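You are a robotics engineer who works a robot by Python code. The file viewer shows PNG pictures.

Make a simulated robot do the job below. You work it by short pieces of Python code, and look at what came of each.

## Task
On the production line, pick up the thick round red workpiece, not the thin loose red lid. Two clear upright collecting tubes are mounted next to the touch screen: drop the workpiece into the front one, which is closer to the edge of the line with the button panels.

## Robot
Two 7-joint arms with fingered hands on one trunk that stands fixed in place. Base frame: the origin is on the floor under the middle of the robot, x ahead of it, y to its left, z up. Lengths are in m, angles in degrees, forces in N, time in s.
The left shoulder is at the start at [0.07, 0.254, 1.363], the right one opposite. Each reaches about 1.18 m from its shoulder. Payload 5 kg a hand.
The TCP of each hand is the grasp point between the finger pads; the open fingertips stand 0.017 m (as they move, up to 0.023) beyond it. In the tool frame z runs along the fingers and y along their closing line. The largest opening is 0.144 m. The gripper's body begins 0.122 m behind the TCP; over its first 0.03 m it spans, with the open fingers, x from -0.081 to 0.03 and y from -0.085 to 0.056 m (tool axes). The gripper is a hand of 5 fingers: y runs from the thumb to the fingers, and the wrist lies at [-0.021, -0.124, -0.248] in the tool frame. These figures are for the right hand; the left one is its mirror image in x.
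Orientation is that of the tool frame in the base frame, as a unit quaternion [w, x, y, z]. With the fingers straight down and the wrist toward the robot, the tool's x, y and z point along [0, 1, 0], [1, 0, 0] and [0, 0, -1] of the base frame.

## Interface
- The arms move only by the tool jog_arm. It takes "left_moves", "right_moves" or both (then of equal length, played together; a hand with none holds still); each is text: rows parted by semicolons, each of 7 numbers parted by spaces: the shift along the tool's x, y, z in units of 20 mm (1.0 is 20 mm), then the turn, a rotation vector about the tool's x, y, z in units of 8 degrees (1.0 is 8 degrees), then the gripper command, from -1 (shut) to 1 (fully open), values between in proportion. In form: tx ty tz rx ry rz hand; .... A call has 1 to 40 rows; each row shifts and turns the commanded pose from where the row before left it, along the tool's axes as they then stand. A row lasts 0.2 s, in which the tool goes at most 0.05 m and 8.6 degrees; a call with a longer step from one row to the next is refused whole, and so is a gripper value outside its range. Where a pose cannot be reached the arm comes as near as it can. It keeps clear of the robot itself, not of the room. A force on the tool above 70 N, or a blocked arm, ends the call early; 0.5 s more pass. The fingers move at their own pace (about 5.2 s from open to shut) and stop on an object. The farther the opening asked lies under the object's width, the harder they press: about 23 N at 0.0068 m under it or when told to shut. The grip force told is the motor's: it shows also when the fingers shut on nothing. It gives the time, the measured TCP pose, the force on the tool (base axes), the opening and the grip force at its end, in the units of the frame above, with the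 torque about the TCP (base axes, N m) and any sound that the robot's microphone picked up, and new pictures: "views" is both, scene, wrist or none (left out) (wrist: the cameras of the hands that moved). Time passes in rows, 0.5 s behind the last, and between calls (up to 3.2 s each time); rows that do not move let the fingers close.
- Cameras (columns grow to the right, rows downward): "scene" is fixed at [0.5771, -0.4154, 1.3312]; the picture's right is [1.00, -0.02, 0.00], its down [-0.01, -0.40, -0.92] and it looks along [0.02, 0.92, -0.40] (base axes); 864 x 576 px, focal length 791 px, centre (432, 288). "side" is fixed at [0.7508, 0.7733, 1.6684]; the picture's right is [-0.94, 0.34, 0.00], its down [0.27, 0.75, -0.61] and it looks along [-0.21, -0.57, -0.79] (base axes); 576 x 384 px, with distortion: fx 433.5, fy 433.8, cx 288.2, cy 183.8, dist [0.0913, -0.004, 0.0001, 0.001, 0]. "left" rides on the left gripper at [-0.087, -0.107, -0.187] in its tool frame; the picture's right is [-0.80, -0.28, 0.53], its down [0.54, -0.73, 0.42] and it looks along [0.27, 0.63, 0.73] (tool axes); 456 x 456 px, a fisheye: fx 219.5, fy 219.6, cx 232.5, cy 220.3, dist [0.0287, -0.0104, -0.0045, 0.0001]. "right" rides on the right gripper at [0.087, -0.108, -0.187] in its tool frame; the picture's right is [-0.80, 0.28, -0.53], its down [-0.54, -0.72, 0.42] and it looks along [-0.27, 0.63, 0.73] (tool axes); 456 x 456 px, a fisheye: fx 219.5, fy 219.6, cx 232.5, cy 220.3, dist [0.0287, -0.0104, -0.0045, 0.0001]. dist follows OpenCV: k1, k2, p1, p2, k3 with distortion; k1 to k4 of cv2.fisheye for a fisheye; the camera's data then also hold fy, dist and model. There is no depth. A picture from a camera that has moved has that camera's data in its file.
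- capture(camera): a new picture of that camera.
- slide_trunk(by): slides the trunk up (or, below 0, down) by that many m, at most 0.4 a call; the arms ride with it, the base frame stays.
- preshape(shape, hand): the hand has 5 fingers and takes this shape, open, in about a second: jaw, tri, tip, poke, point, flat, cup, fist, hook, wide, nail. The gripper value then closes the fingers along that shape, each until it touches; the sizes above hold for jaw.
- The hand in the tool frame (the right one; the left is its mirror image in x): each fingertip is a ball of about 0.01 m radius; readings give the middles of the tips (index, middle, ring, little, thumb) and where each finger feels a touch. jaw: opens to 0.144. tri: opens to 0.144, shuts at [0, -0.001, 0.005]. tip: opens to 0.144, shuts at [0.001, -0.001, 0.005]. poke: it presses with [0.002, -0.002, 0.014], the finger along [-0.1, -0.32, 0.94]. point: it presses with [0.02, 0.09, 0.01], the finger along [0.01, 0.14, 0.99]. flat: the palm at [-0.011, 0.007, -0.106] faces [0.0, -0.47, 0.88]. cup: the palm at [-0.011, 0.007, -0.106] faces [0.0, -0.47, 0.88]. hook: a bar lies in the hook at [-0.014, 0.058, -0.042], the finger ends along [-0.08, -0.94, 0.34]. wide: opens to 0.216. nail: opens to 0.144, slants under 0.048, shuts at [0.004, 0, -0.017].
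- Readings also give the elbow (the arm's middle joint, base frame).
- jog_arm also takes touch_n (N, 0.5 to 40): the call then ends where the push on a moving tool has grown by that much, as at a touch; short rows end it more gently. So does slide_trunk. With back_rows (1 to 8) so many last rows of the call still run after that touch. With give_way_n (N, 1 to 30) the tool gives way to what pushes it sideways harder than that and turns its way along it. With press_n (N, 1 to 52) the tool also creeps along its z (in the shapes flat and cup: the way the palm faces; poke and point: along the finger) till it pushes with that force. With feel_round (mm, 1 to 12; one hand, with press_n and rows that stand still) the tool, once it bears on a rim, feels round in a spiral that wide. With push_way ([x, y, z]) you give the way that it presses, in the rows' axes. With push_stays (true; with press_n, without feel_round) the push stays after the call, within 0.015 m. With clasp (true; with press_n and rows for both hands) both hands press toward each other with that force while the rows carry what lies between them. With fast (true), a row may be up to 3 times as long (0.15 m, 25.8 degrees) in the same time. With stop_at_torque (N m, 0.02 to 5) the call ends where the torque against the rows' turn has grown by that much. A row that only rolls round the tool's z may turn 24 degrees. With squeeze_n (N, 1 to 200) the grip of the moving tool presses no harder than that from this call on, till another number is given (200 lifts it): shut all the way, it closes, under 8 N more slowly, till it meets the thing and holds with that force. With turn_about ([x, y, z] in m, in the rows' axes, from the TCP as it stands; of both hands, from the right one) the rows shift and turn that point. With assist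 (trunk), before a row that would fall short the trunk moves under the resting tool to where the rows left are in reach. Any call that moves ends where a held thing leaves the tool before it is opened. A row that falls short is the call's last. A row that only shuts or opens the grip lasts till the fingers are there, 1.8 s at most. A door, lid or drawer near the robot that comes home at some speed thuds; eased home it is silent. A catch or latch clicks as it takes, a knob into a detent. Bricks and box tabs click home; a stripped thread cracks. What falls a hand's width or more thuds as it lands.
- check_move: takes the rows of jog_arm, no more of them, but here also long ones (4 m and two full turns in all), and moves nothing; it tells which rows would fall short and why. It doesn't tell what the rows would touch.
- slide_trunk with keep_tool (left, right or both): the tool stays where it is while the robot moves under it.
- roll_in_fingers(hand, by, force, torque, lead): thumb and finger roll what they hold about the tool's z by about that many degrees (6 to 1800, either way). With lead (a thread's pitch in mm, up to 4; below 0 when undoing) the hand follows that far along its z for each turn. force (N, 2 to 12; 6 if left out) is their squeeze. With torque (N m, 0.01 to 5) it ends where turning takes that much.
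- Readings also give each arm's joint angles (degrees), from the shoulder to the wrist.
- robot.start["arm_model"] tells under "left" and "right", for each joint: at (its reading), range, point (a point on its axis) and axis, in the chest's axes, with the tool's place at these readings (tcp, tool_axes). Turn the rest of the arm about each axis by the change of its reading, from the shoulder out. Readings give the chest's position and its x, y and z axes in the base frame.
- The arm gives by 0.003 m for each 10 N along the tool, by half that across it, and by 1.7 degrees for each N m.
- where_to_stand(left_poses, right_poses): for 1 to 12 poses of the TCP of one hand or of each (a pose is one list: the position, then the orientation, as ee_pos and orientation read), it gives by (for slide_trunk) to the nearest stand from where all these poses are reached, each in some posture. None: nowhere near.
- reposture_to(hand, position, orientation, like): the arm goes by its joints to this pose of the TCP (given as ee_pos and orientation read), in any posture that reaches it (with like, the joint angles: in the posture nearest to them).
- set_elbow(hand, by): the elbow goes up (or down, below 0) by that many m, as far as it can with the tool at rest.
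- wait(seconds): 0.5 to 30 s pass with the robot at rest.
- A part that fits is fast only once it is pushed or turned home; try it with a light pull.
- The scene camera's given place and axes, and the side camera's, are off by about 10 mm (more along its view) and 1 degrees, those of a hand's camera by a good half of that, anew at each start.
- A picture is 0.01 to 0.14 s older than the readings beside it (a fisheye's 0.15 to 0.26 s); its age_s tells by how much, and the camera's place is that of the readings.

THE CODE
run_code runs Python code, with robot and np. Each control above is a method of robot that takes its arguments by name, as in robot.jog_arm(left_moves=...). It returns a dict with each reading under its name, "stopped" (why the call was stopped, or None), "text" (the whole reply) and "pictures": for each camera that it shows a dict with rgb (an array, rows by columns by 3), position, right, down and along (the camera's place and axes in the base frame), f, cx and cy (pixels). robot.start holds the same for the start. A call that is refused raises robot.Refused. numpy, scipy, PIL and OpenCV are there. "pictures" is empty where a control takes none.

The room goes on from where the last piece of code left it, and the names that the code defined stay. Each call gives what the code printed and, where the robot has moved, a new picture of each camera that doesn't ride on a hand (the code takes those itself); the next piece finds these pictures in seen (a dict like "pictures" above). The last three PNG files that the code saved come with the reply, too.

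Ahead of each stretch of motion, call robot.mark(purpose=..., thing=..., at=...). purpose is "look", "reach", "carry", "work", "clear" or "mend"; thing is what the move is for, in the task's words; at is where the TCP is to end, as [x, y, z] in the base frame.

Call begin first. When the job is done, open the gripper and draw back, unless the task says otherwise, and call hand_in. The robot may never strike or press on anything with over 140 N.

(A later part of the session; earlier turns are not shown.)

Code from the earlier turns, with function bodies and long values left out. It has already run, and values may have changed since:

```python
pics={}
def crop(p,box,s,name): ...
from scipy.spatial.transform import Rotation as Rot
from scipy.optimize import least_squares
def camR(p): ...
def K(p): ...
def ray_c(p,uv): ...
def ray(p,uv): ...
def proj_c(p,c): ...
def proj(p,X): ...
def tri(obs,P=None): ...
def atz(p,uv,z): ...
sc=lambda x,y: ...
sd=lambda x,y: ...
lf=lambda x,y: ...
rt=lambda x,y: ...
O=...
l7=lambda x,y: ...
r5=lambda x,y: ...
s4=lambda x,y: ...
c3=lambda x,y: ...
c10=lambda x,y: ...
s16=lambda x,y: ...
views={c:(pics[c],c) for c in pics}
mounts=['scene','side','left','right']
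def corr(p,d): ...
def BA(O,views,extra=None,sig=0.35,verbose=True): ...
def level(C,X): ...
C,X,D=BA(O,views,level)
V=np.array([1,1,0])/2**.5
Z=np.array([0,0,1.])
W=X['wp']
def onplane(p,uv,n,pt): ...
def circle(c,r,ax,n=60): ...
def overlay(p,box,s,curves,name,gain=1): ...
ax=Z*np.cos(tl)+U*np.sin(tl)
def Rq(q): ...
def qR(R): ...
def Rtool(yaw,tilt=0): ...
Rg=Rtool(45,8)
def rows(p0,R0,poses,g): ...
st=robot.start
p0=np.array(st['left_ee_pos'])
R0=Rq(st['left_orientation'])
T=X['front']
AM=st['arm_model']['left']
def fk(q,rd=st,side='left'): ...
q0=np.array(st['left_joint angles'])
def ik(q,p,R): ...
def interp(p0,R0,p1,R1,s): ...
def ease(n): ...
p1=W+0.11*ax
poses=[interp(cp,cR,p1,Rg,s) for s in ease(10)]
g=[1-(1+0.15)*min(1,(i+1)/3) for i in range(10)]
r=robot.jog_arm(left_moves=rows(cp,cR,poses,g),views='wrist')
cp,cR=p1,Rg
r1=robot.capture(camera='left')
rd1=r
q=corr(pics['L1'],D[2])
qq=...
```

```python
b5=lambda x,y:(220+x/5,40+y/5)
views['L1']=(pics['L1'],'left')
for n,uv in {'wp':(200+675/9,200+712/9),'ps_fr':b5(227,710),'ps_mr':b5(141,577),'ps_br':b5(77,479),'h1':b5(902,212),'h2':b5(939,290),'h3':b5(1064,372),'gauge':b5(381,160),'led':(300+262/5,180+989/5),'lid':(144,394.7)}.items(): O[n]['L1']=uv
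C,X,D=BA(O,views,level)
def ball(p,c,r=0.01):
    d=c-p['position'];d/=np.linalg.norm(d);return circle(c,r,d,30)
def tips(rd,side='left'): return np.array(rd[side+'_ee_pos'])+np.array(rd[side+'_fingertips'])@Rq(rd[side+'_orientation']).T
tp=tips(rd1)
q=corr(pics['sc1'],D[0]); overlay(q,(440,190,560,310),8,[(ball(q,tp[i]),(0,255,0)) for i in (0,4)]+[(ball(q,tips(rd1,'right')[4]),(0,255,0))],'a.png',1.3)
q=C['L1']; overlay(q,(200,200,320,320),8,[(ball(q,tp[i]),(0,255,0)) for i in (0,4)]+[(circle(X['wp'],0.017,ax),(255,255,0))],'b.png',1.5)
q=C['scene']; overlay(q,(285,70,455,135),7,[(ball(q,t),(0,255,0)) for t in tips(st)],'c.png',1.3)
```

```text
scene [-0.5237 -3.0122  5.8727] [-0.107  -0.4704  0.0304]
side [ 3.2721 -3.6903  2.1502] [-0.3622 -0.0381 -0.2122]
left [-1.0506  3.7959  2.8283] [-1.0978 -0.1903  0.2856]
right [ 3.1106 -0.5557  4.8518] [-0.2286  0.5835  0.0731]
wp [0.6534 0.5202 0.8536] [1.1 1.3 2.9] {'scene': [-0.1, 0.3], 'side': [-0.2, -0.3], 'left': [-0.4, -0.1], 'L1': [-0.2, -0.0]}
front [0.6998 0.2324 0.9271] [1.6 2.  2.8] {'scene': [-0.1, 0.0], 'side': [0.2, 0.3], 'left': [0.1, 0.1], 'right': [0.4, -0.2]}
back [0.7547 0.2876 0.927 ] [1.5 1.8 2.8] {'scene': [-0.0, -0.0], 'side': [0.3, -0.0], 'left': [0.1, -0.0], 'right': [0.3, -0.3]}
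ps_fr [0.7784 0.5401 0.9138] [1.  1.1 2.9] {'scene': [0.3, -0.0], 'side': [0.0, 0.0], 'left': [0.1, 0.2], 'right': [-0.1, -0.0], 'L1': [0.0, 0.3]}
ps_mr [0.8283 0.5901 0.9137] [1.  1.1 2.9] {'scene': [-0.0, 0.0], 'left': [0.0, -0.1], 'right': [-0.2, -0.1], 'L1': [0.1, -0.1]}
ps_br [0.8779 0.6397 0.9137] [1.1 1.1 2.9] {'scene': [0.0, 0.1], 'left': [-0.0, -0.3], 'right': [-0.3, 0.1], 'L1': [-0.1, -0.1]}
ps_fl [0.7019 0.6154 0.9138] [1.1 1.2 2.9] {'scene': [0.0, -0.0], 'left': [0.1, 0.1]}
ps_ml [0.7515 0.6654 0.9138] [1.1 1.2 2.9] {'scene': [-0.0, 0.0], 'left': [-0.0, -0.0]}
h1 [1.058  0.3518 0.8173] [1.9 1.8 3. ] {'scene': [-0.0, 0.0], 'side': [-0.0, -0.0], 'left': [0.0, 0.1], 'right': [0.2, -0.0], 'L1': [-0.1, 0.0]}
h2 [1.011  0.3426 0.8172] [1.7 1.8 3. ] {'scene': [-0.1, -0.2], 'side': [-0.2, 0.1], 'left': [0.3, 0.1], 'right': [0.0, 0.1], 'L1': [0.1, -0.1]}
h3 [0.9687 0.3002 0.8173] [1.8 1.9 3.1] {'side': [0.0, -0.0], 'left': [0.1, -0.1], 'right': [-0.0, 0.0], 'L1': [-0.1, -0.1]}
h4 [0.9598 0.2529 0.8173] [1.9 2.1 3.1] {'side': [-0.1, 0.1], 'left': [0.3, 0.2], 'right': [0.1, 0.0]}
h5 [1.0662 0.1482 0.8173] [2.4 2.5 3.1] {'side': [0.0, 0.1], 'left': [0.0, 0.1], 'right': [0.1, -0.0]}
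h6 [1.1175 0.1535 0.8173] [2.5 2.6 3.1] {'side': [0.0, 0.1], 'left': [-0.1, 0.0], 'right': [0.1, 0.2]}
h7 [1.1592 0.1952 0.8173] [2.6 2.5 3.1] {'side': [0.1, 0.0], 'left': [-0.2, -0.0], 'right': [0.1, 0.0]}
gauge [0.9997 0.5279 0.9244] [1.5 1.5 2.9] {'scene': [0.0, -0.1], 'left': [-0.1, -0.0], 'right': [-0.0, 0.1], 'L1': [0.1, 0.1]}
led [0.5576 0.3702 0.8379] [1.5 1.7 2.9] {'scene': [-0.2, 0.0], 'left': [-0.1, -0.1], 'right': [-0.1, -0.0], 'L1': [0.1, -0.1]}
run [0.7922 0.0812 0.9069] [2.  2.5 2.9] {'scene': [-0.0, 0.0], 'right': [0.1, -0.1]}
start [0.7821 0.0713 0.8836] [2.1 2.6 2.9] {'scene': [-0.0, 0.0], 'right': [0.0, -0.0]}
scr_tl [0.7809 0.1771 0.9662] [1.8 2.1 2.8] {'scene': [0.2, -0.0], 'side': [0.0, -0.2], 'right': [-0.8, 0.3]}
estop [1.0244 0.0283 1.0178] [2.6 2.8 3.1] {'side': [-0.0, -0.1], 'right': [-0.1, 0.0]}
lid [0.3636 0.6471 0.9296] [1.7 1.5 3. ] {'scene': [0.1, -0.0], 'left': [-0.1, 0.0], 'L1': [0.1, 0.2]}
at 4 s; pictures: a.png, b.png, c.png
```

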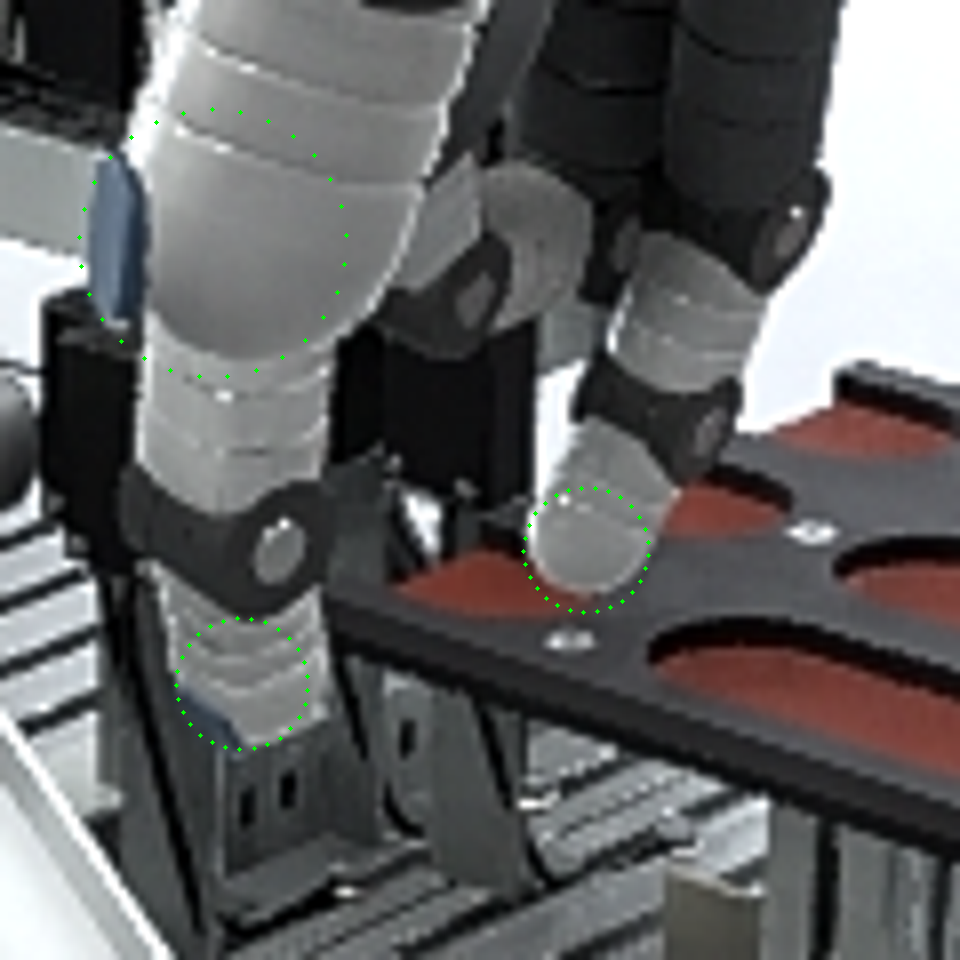

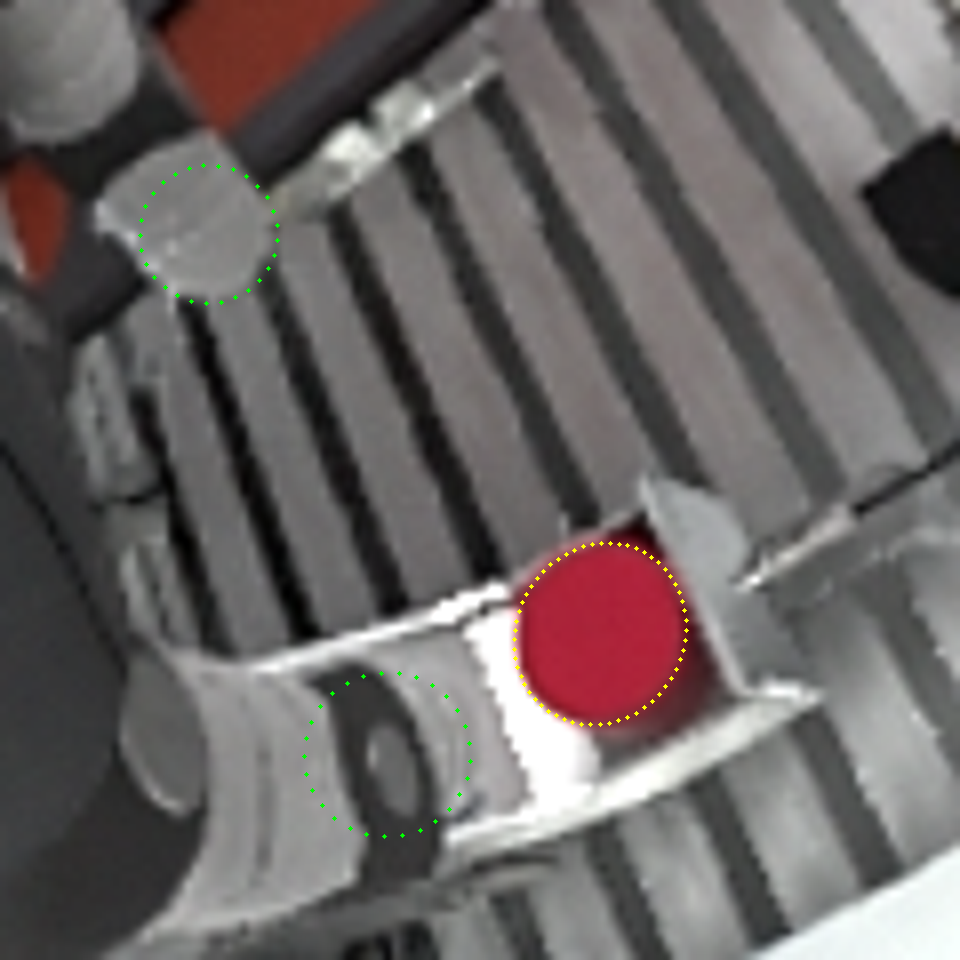

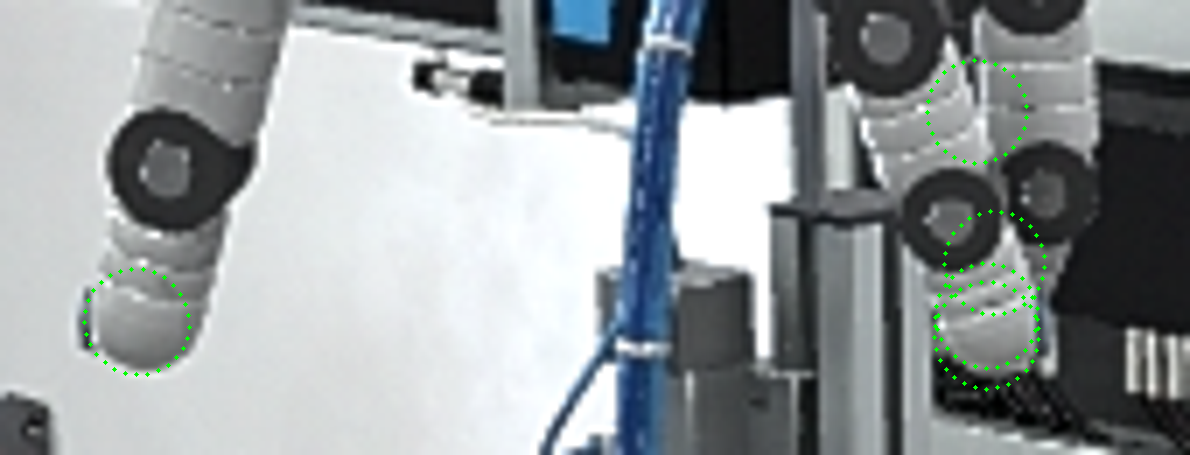

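```python
E=np.array(rd1['left_elbow']);pts=fk(np.array(rd1['left_joint angles']),rd1)[2]
n=np.cross(pts[3]-pts[2],pts[5]-pts[4]);n/=np.linalg.norm(n);n*=-np.sign(n[2]);print(n)
for s in (0,.04,.05,.06,.07): print(s,proj(C['scene'],E+s*n))
for uv in [(162,280),(203,296),(190,268)]: print(atz(C['scene'],uv,0.928))
for uv in [(458,252),(490,262),(470,266)]: print(atz(C['side'],uv,0.928))
crop(pics['sc1'],(60,120,360,380),3,'a.png')
```

```text
[ 0.0232 -0.7167 -0.697 ]
0 [[136.0848 191.0991]]
0.04 [[132.7259 219.2021]]
0.05 [[131.87   226.3633]]
0.06 [[131.0074 233.5799]]
0.07 [[130.1382 240.8527]]
[0.2348 0.5569 0.928 ]
[0.3019 0.5036 0.928 ]
[0.2606 0.5985 0.928 ]
[0.3095 0.5034 0.928 ]
[0.2665 0.5398 0.928 ]
[0.3053 0.5351 0.928 ]
at 4 s; pictures: a.png
```

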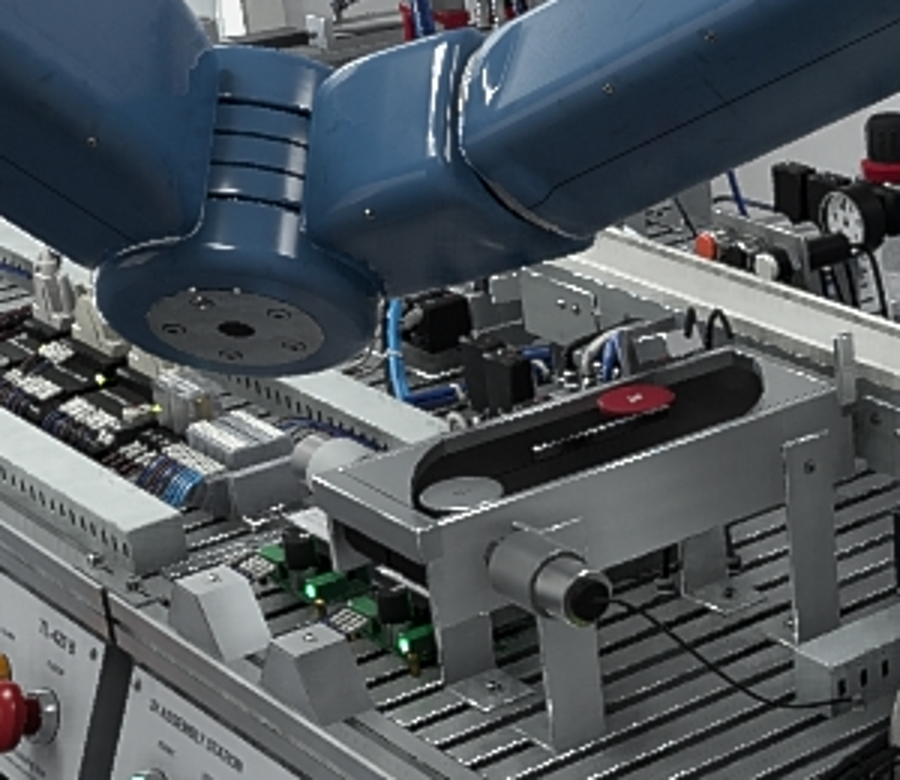

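```python
W=X['wp']-[0,0,0.001]
robot.mark(purpose='reach',thing='thick round red workpiece',at=[float(a) for a in (W+0.0015*ax).round(4)])
p2=W+0.025*ax
poses=[interp(cp,cR,p2,Rg,s) for s in ease(6)]
rd2=robot.jog_arm(left_moves=rows(cp,cR,poses,-0.29))
def show(r): print('\n'.join(l for l in r['text'].split('\n') if not l.startswith('right_') and not l.startswith('chest')))
show(rd2); cp=p2; print(p2)
pics['L2']=robot.capture(camera='left')['pictures']['left']
pics['sc2']=robot.capture(camera='scene')['pictures']['scene']
tp=tips(rd2)
q=corr(pics['sc2'],D[0]); overlay(q,(430,270,540,380),9,[(ball(q,tp[i]),(0,255,0)) for i in (0,4)],'a.png',1.2)
q=corr(pics['L2'],D[2]); overlay(q,(195,200,315,320),8,[(ball(q,tp[i]),(0,255,0)) for i in (0,4)]+[(circle(X['wp'],0.017,ax),(255,255,0))],'b.png',1.4)
crop(pics['L2'],(0,0,456,456),2,'c.png')
```

```text
clock: 5.7
left_ee_pos: [0.655, 0.5187, 0.8785]
left_orientation: [-0.064, 0.383, 0.921, 0.024]
left_force: [0.7, 0.0, 1.2]
left_moment: [0.01, -0.04, 0.0]
left_opening: 0.0533
left_grip_force: 0.0
left_shape: tip
left_fingertips: [[0.0003, 0.0366, 0.0047], [0.0123, -0.006, -0.0669], [0.0339, -0.0097, -0.0795], [0.0507, -0.012, -0.0871], [0.0001, -0.0364, 0.0039]]
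left_joint angles: [11.7, 41.7, -11.9, 109.8, 8.5, -97.0, 56.9]
left_elbow: [0.1787, 0.5573, 1.0248]
left joints allow a turn about the tool's z of: [240.0, -30.0]
trunk travel left (down, up): [-0.461, 0.479]
[0.6558 0.5177 0.8774]
at 6 s; pictures: scene, side, a.png, b.png, c.png
```

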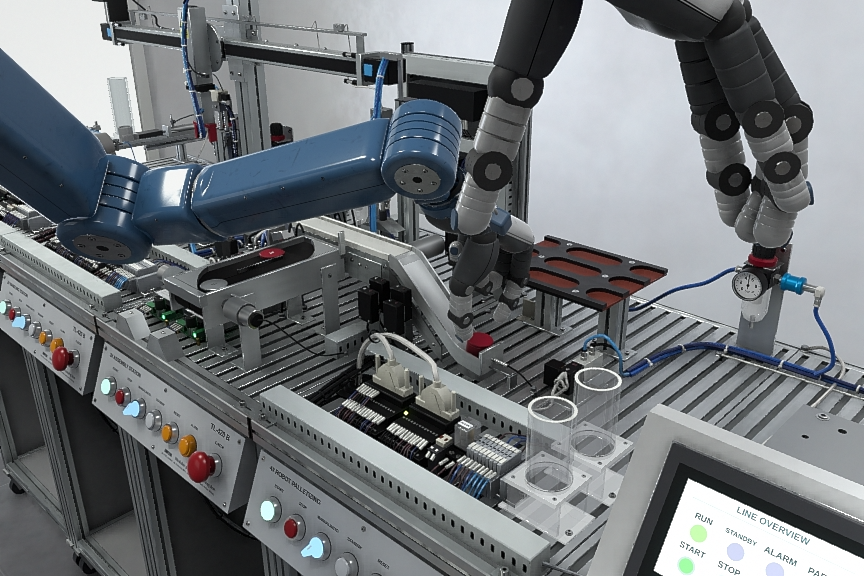

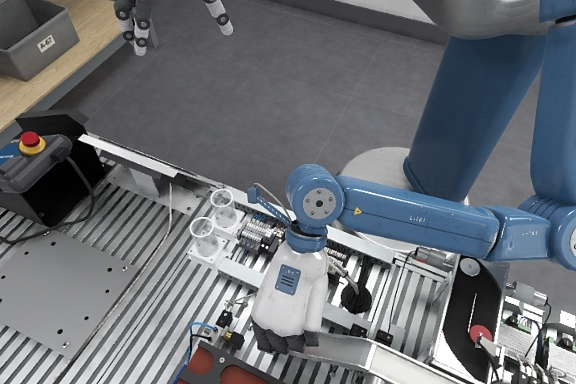

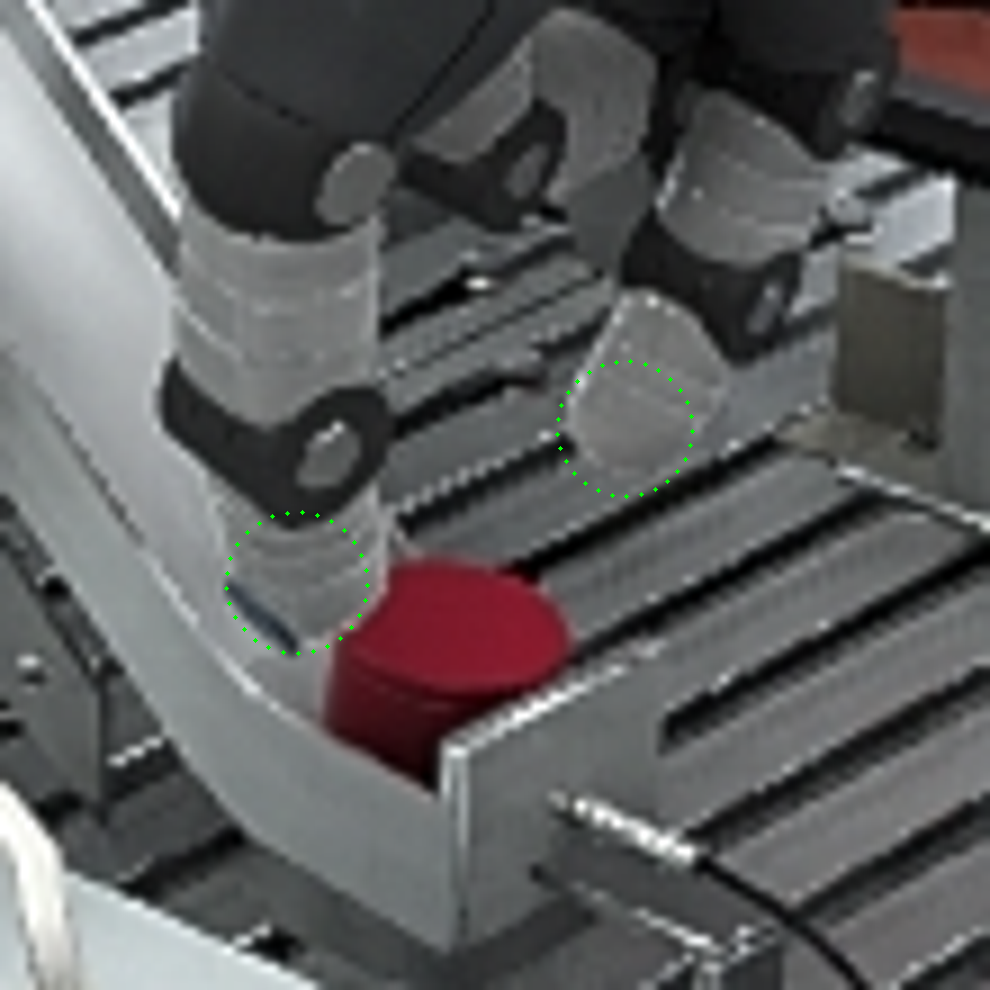

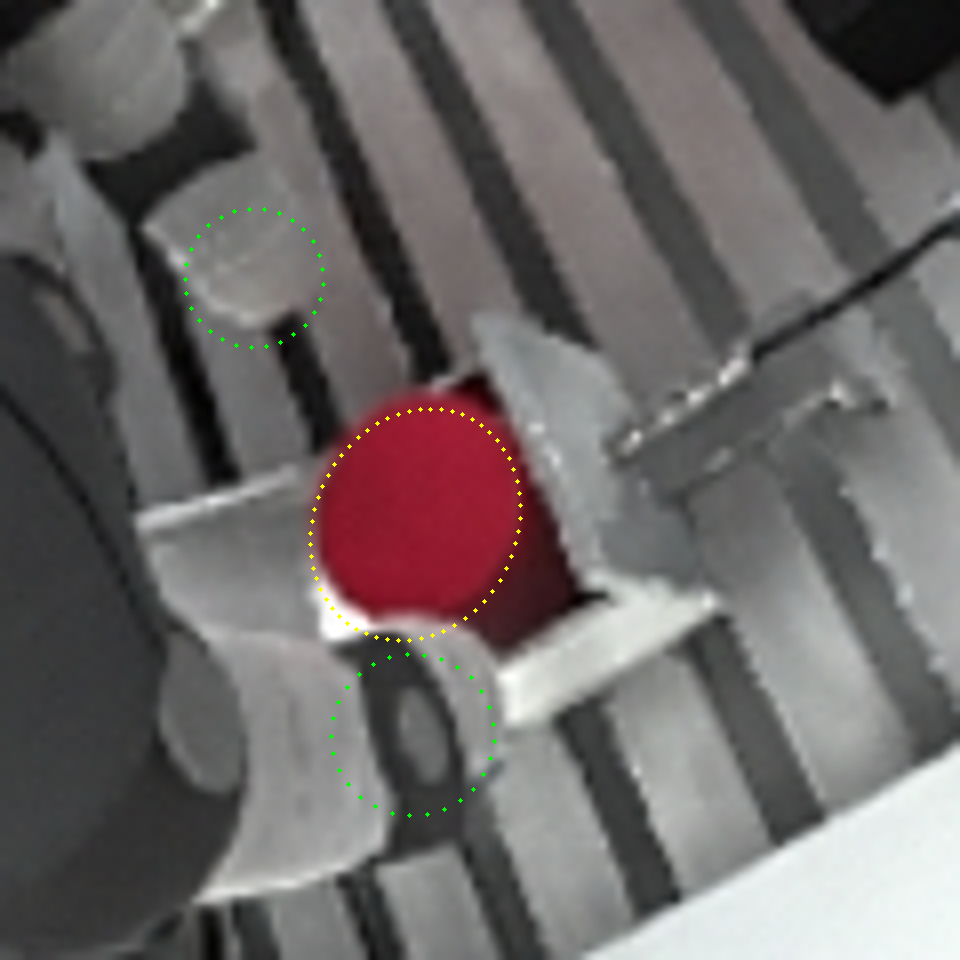

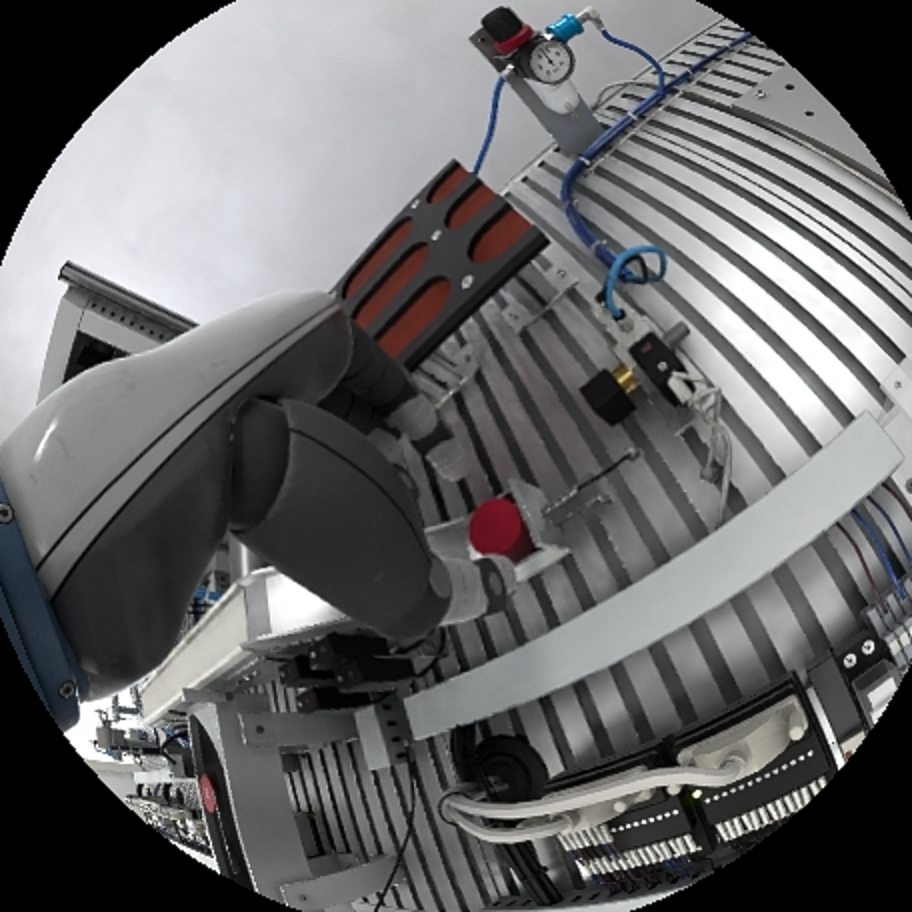

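```python
old=pics['L2']
r=robot.capture(camera='left');pics['L2']=r['pictures']['left'];print(r.keys());print(old['position'],pics['L2']['position'],old['along'],pics['L2']['along'])
q=corr(pics['L2'],D[2])
overlay(q,(220,230,290,300),14,[(circle(X['wp'],0.017,ax),(255,255,0))],'a.png',1.4)
overlay(q,(190,0,430,160),5,[(X[n][None],(0,255,0)) for n in X],'b.png')
overlay(q,(80,340,456,440),4,[(X[n][None],(0,255,0)) for n in X],'c.png')
```

```text
dict_keys(['stopped', 'text', 'taken', 'pictures'])
[0.6596 0.3626 1.0533] [0.6596 0.3626 1.0533] [ 0.1835  0.6996 -0.6906] [ 0.1835  0.6996 -0.6906]
at 6 s; pictures: a.png, b.png, c.png
```

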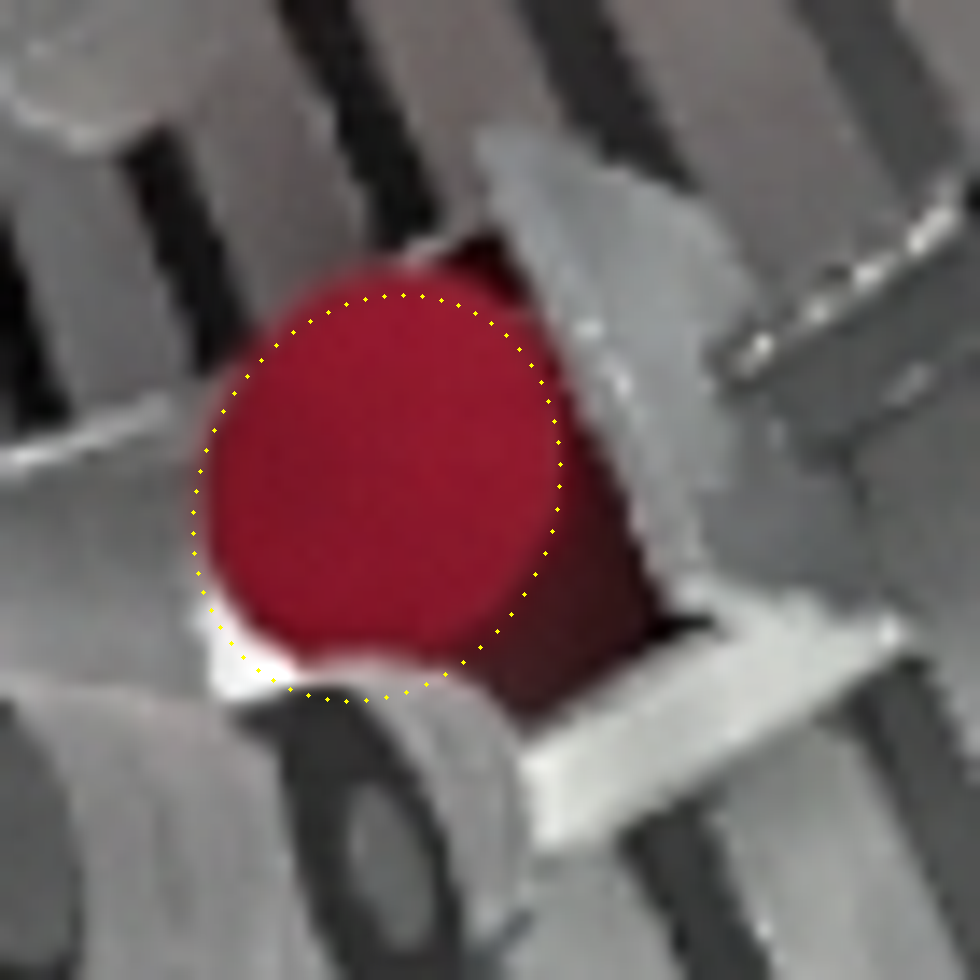

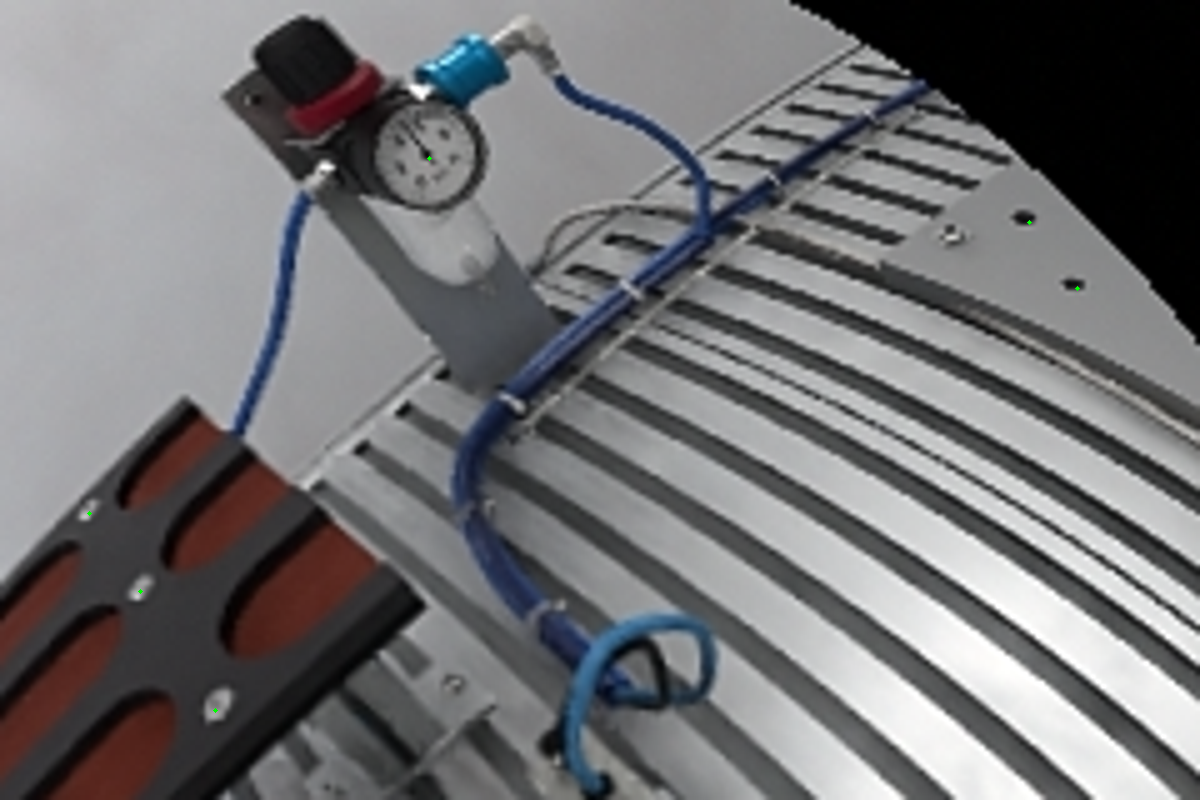

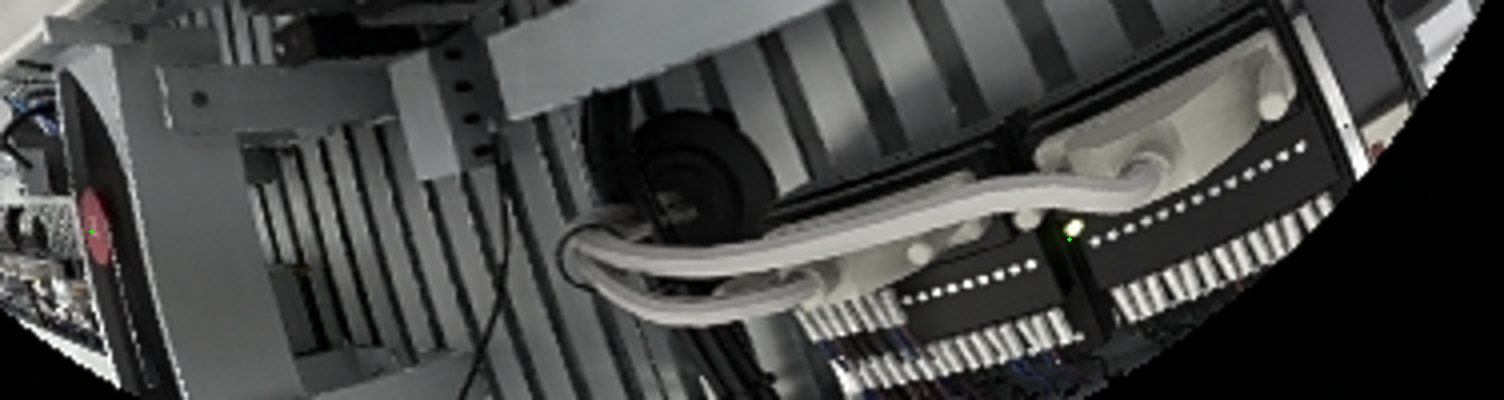

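```python
views['L2']=(pics['L2'],'left')
e5=lambda x,y:(190+x/5,y/5)
for n,uv in {'wp':(220+380/14,230+467/14),'ps_fr':e5(218,705),'ps_mr':e5(141,587),'ps_br':e5(90,509),'h1':e5(1024,218),'h2':e5(1073,285),'gauge':e5(427,155),'led':(80+1074/4,340+229/4),'lid':(80+95/4,340+226/4)}.items(): O[n]['L2']=uv
def BA2(O,views,extra=None,sig=0.3,sp=0.0007,sr=0.1,verbose=True):
    names=list(O); P0={v:views[v][0] for v in views}
    hv=[v for v in views if views[v][1]=='left']; o=24+6*len(hv)
    x0=np.r_[np.zeros(o),np.concatenate([tri(O[n],P0)[0] for n in names])]
    def cams(x):
        C={}
        for v,(p,m) in views.items():
            d=x[6*mounts.index(m):6*mounts.index(m)+6]
            if v in hv: d=d+x[24+6*hv.index(v):30+6*hv.index(v)]
            C[v]=corr(p,d)
        return C
    def f(x):
        C=cams(x); X=dict(zip(names,x[o:].reshape(-1,3))); r=[]
        for v in C:
            ns=[n for n in names if v in O[n]]
            if ns: r.append(((proj(C[v],np.array([X[n] for n in ns]))-np.array([O[n][v] for n in ns]))/sig).ravel())
        for i,m in enumerate(mounts):
            k=1 if i<2 else .55
            r.append(x[6*i:6*i+3]/(k*np.array([.006,.006,.010]))); r.append(x[6*i+3:6*i+6]/(k*np.radians(.9)))
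        r.append((x[24:o].reshape(-1,6)/np.r_[[sp]*3,[np.radians(sr)]*3]).ravel())
        if extra: r.append(np.array(extra(C,X)))
        return np.concatenate(r)
    s=least_squares(f,x0,loss='soft_l1',f_scale=2,x_scale=0.01)
    C=cams(s.x); X=dict(zip(names,s.x[o:].reshape(-1,3)))
    cov=np.linalg.inv(s.jac.T@s.jac); sd_=np.sqrt(np.diag(cov))[o:].reshape(-1,3)
    for i,m in enumerate(mounts+hv): print(m,(s.x[6*i:6*i+3]*1000).round(1),np.degrees(s.x[6*i+3:6*i+6]).round(2))
    for n,e in zip(names,sd_):
        if verbose or n in('wp','front'): print(n,X[n],(e*1000).round(1),{v:(proj(C[v],X[n])[0]-O[n][v]).round(1).tolist() for v in O[n]})
    print('cost',s.cost)
    return C,X,s.x[:24].reshape(4,6)
C,X,D=BA2(O,views,level)
tp=tips(rd2)
q=corr(pics['sc2'],D[0]); overlay(q,(430,270,540,380),9,[(ball(q,tp[i]),(0,255,0)) for i in (0,4)],'a.png',1.2)
q=corr(pics['L2'],D[2]); overlay(q,(195,200,315,320),8,[(ball(q,tp[i]),(0,255,0)) for i in (0,4)]+[(circle(X['wp'],0.017,ax),(255,255,0))],'b.png',1.4)
for rd,k in ((st,'left'),(rd1,'L1'),(rd2,'L2')):
    R=Rq(rd['left_orientation']);print(R.T@(pics[k]['position']-rd['left_ee_pos']),R.T@pics[k]['along'])
```

```text
scene [-0.8 -2.   6.2] [-0.04 -0.41 -0.06]
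side [ 3.8 -5.3  1.2] [-0.55 -0.09 -0.17]
left [-1.7  4.   3. ] [-1.04 -0.27  0.31]
right [ 2.6 -0.6  4.9] [-0.13  0.6   0.15]
left [-0.2  0.1  0.1] [-0.02 -0.02  0.04]
L1 [ 0.4 -0.6  0.5] [ 0.04 -0.   -0.1 ]
L2 [-0.3  0.7 -0.5] [-0.05  0.01  0.07]
wp [0.6544 0.5215 0.8534] [1.6 1.6 3. ] {'scene': [-0.1, 0.3], 'side': [-0.2, -0.2], 'left': [-0.4, -0.1], 'L1': [-0.2, -0.1], 'L2': [-0.0, 0.1]}
front [0.7007 0.2334 0.9267] [2.  2.2 2.8] {'scene': [-0.1, -0.0], 'side': [0.2, 0.2], 'left': [0.1, 0.0], 'right': [0.4, -0.1]}
back [0.7557 0.2887 0.9266] [1.9 2.  2.8] {'scene': [-0.0, -0.0], 'side': [0.3, -0.0], 'left': [0.1, -0.0], 'right': [0.3, -0.3]}
ps_fr [0.7794 0.5412 0.9139] [1.5 1.5 3. ] {'scene': [0.3, -0.0], 'side': [-0.0, -0.0], 'left': [0.2, 0.2], 'right': [-0.0, 0.0], 'L1': [0.1, 0.2], 'L2': [-0.2, -0.1]}
ps_mr [0.8295 0.5916 0.9139] [1.6 1.5 3. ] {'scene': [-0.0, 0.0], 'left': [0.0, 0.0], 'right': [-0.2, -0.2], 'L1': [0.0, -0.1], 'L2': [0.1, 0.0]}
ps_br [0.8792 0.6414 0.9139] [1.7 1.6 3.1] {'scene': [0.0, 0.1], 'left': [-0.1, -0.2], 'right': [-0.3, 0.1], 'L1': [-0.1, -0.1], 'L2': [0.1, 0.1]}
ps_fl [0.703  0.6167 0.9139] [1.6 1.5 3. ] {'scene': [0.1, -0.1], 'left': [0.1, 0.1]}
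ps_ml [0.7526 0.6669 0.9139] [1.6 1.5 3. ] {'scene': [-0.0, 0.0], 'left': [-0.0, -0.0]}
h1 [1.0596 0.3532 0.8174] [2.3 2.2 3.2] {'scene': [-0.0, 0.0], 'side': [-0.1, 0.1], 'left': [-0.1, 0.1], 'right': [0.2, -0.0], 'L1': [-0.2, 0.1], 'L2': [0.2, 0.0]}
h2 [1.0125 0.3439 0.8172] [2.2 2.1 3.2] {'scene': [-0.1, -0.1], 'side': [-0.2, 0.1], 'left': [0.3, 0.1], 'right': [-0.0, 0.1], 'L1': [0.1, -0.1], 'L2': [0.1, -0.2]}
h3 [0.9701 0.3014 0.8172] [2.2 2.2 3.2] {'side': [0.0, -0.1], 'left': [0.1, -0.1], 'right': [-0.0, 0.0], 'L1': [-0.1, -0.1]}
h4 [0.9611 0.2542 0.8174] [2.3 2.4 3.2] {'side': [-0.1, 0.1], 'left': [0.2, 0.1], 'right': [0.1, -0.0]}
h5 [1.0676 0.1493 0.8173] [2.7 2.8 3.2] {'side': [0.1, 0.0], 'left': [-0.0, 0.0], 'right': [0.1, -0.0]}
h6 [1.119  0.1546 0.8173] [2.9 2.9 3.2] {'side': [0.0, 0.1], 'left': [-0.2, -0.0], 'right': [0.1, 0.2]}
h7 [1.1609 0.1962 0.8173] [2.9 2.8 3.2] {'side': [0.1, 0.0], 'left': [-0.2, -0.1], 'right': [0.1, 0.1]}
gauge [1.001  0.5292 0.9249] [1.9 1.8 3.1] {'scene': [0.0, -0.1], 'left': [-0.1, -0.0], 'right': [-0.0, 0.0], 'L1': [0.1, 0.1], 'L2': [0.1, 0.1]}
led [0.5585 0.3711 0.8374] [1.8 2.  2.9] {'scene': [-0.2, 0.0], 'left': [0.0, -0.2], 'right': [-0.1, 0.0], 'L1': [0.2, -0.1], 'L2': [-0.1, -0.1]}
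run [0.7932 0.0821 0.9064] [2.4 2.7 2.9] {'scene': [-0.0, 0.0], 'right': [0.1, -0.1]}
start [0.7831 0.0722 0.8831] [2.4 2.7 3. ] {'scene': [-0.0, 0.0], 'right': [0.0, -0.0]}
scr_tl [0.7818 0.178  0.9659] [2.1 2.3 2.8] {'scene': [0.2, -0.0], 'side': [0.0, -0.2], 'right': [-0.8, 0.3]}
estop [1.0253 0.029  1.0178] [2.9 3.  3.1] {'side': [-0.1, -0.1], 'right': [-0.1, 0.1]}
lid [0.3642 0.6488 0.9289] [2.  1.9 3.1] {'scene': [0.1, 0.0], 'left': [-0.1, 0.1], 'L1': [0.1, -0.1], 'L2': [-0.1, 0.2]}
cost 25.618607215964083
[-0.0875 -0.1077 -0.1855] [0.2664 0.6259 0.733 ]
[-0.087  -0.1089 -0.1865] [0.2669 0.627  0.7319]
[-0.0891 -0.1077 -0.1882] [0.2693 0.6269 0.7311]
at 6 s; pictures: a.png, b.png
```

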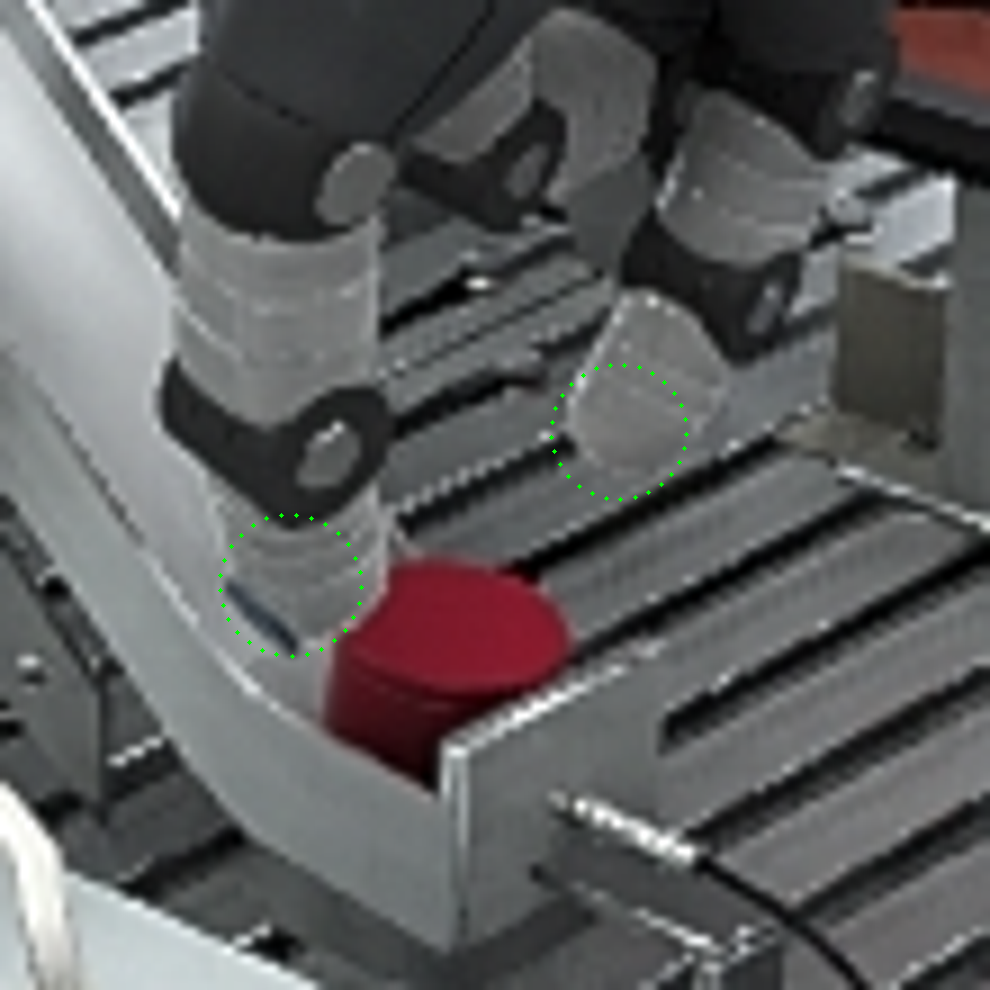

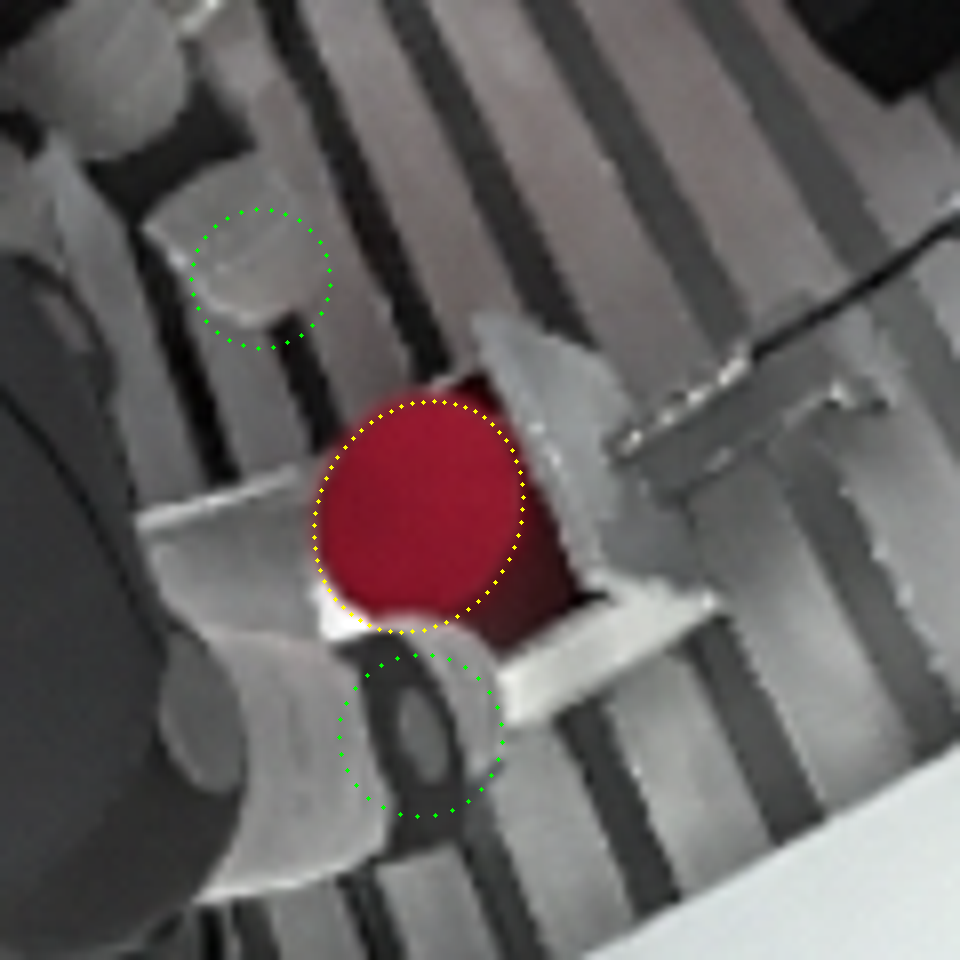

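```python
t2,e=tri({'scene':(430+632/9,270+414/9),'L2':(195+250/8,200+263/8)},C)
t1,e1=tri({'scene':(440+590/8,190+537/8),'L1':(200+206/8,200+230/8)},C)
off=np.array([-.0003,.0002,.0009])
print(t2,e,(t2-(p2+Rg@rd2['left_fingertips'][0]))*1000, Rg.T@(t2-(p2+Rg@rd2['left_fingertips'][0]))*1000)
print(t1,e1,(t1-(p1+Rg@rd1['left_fingertips'][0]))*1000, Rg.T@(t1-(p1+Rg@rd1['left_fingertips'][0]))*1000)
print('wp in cmd tool',Rg.T@(X['wp']-p2)*1000)
l14=lambda x,y:(220+x/14,230+y/14)
for n,o in {'end_near':{'scene':c10(405,432),'side':s16(328,178),'L2':l14(690,600)},'end_far':{'scene':c10(628,316),'side':s16(152,492),'L2':l14(480,135)}}.items():
    x,e=tri(o,C); print(n,Rg.T@(x-X['wp'])*1000,e)
for v in (-0.019,-0.021):
  print(Rg.T@(onplane(C['L2'],l14(560,720),V,X['wp']+v*V)-X['wp'])*1000,Rg.T@(onplane(C['scene'],c10(300,432),V,X['wp']+v*V)-X['wp'])*1000)
crop(pics['sc2'],(445,290,525,370),12,'a.png')
overlay(pics['L2'],(205,210,265,310),10,[],'b.png',1.6)
```

```text
[0.6815 0.5454 0.8764] [0.0007, 0.0007] [0.4381 1.1401 3.6691] [ 1.0022  1.1159 -3.5643]
[0.6957 0.5368 0.964 ] [0.0002, 0.0002] [ 1.1437 -1.4721  4.3434] [-1.2272 -0.2322 -4.5585]
wp in cmd tool [ 0.3335  1.7023 24.2968]
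end_near [-18.4435 -20.8385   3.659 ] [0.0008, 0.0005, 0.0011]
end_far [-19.9353  21.9209   0.3787] [0.0008, 0.0003, 0.0009]
[  0.8783 -19.      20.1063] [ -0.7284 -19.      13.1796]
[ -0.9509 -21.      15.0172] [ -2.2551 -21.      11.5379]
at 6 s; pictures: a.png, b.png
```

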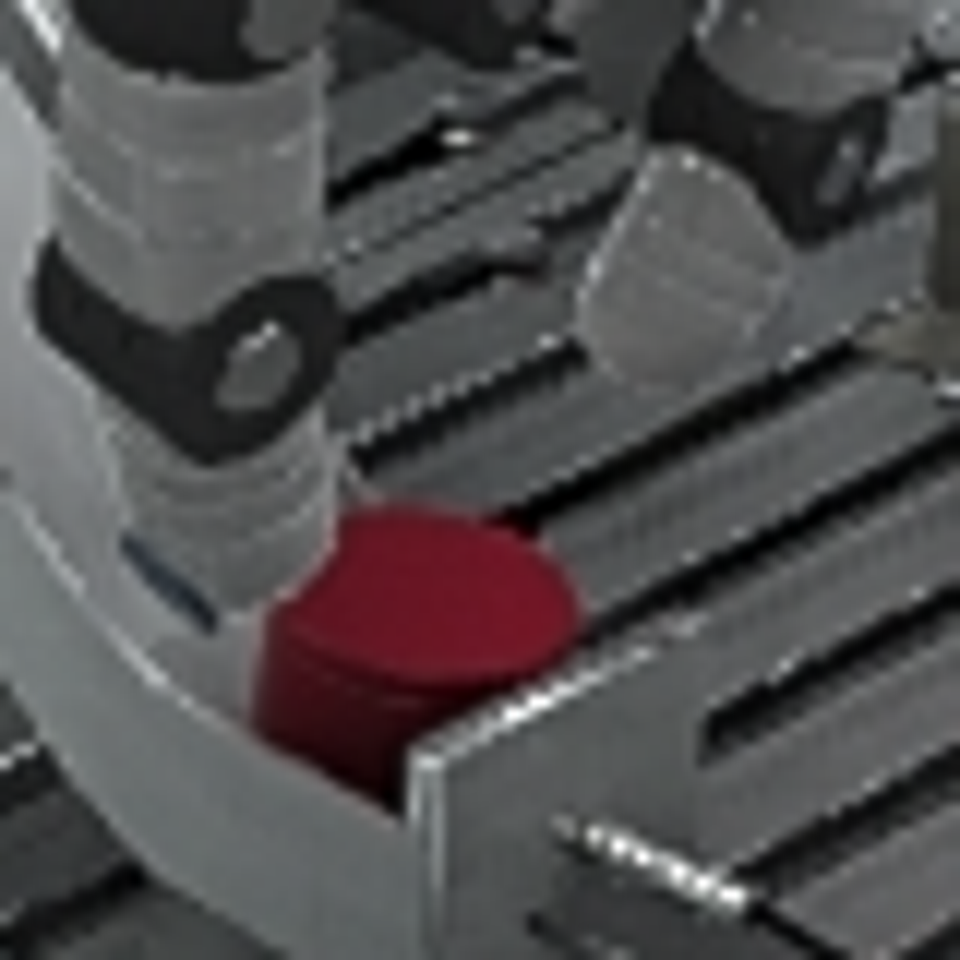

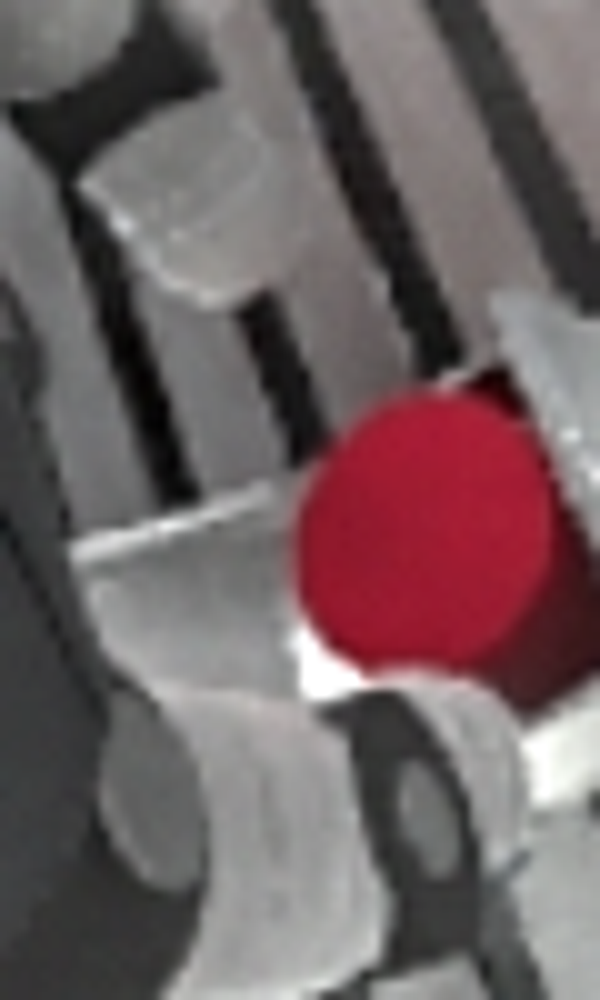

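```python
p3=p2+Rg@np.array([0.0004,0.0012,0.0255])
robot.mark(purpose='reach',thing='thick round red workpiece',at=[float(a) for a in p3.round(4)])
poses=[interp(cp,cR,p3,Rg,s) for s in (0.4,0.75,0.93,1,1,1)]
rd3=robot.jog_arm(left_moves=rows(cp,cR,poses,[-0.33,-0.36,-0.36,-0.36,-1,-1]),squeeze_n=7)
show(rd3);cp=p3;print(p3)
def look(tag,boxs=(445,300,525,380),boxl=(205,215,290,300)):
    pics['L'+tag]=robot.capture(camera='left')['pictures']['left']
    pics['sc'+tag]=robot.capture(camera='scene')['pictures']['scene']
    pics['sd'+tag]=robot.capture(camera='side')['pictures']['side']
    overlay(pics['sc'+tag],boxs,960//(boxs[2]-boxs[0]),[],'a.png',1.2)
    overlay(pics['L'+tag],boxl,960//(boxl[2]-boxl[0]),[],'b.png',1.3)
look('3')
```

```text
clock: 9.2
left_ee_pos: [0.6523, 0.5215, 0.8539]
left_orientation: [-0.065, 0.381, 0.922, 0.024]
left_force: [0.1, 0.0, -0.3]
left_mean force: [0.1, 0.15, 0.05]
left_moment: [-0.02, 0.01, -0.01]
left_opening: 0.0294
left_grip_force: 7.0
left_shape: tip
left_fingertips: [[-0.0006, 0.0231, 0.0054], [0.012, -0.0043, -0.0837], [0.0352, -0.0066, -0.0931], [0.0519, -0.0079, -0.0998], [-0.0002, -0.0287, 0.0043]]
left_touch: [[0.0017, 0.0159, 0.0061], -, -, -, [0.001, -0.019, 0.0044]]
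left_joint angles: [10.2, 41.6, -12.7, 108.1, 7.7, -94.1, 58.1]
left_elbow: [0.1634, 0.5583, 1.019]
left joints allow a turn about the tool's z of: [240.0, -180.0]
trunk travel left (down, up): [-0.461, 0.479]
[0.6539 0.5214 0.8522]
at 9 s; pictures: scene, side, a.png, b.png
```

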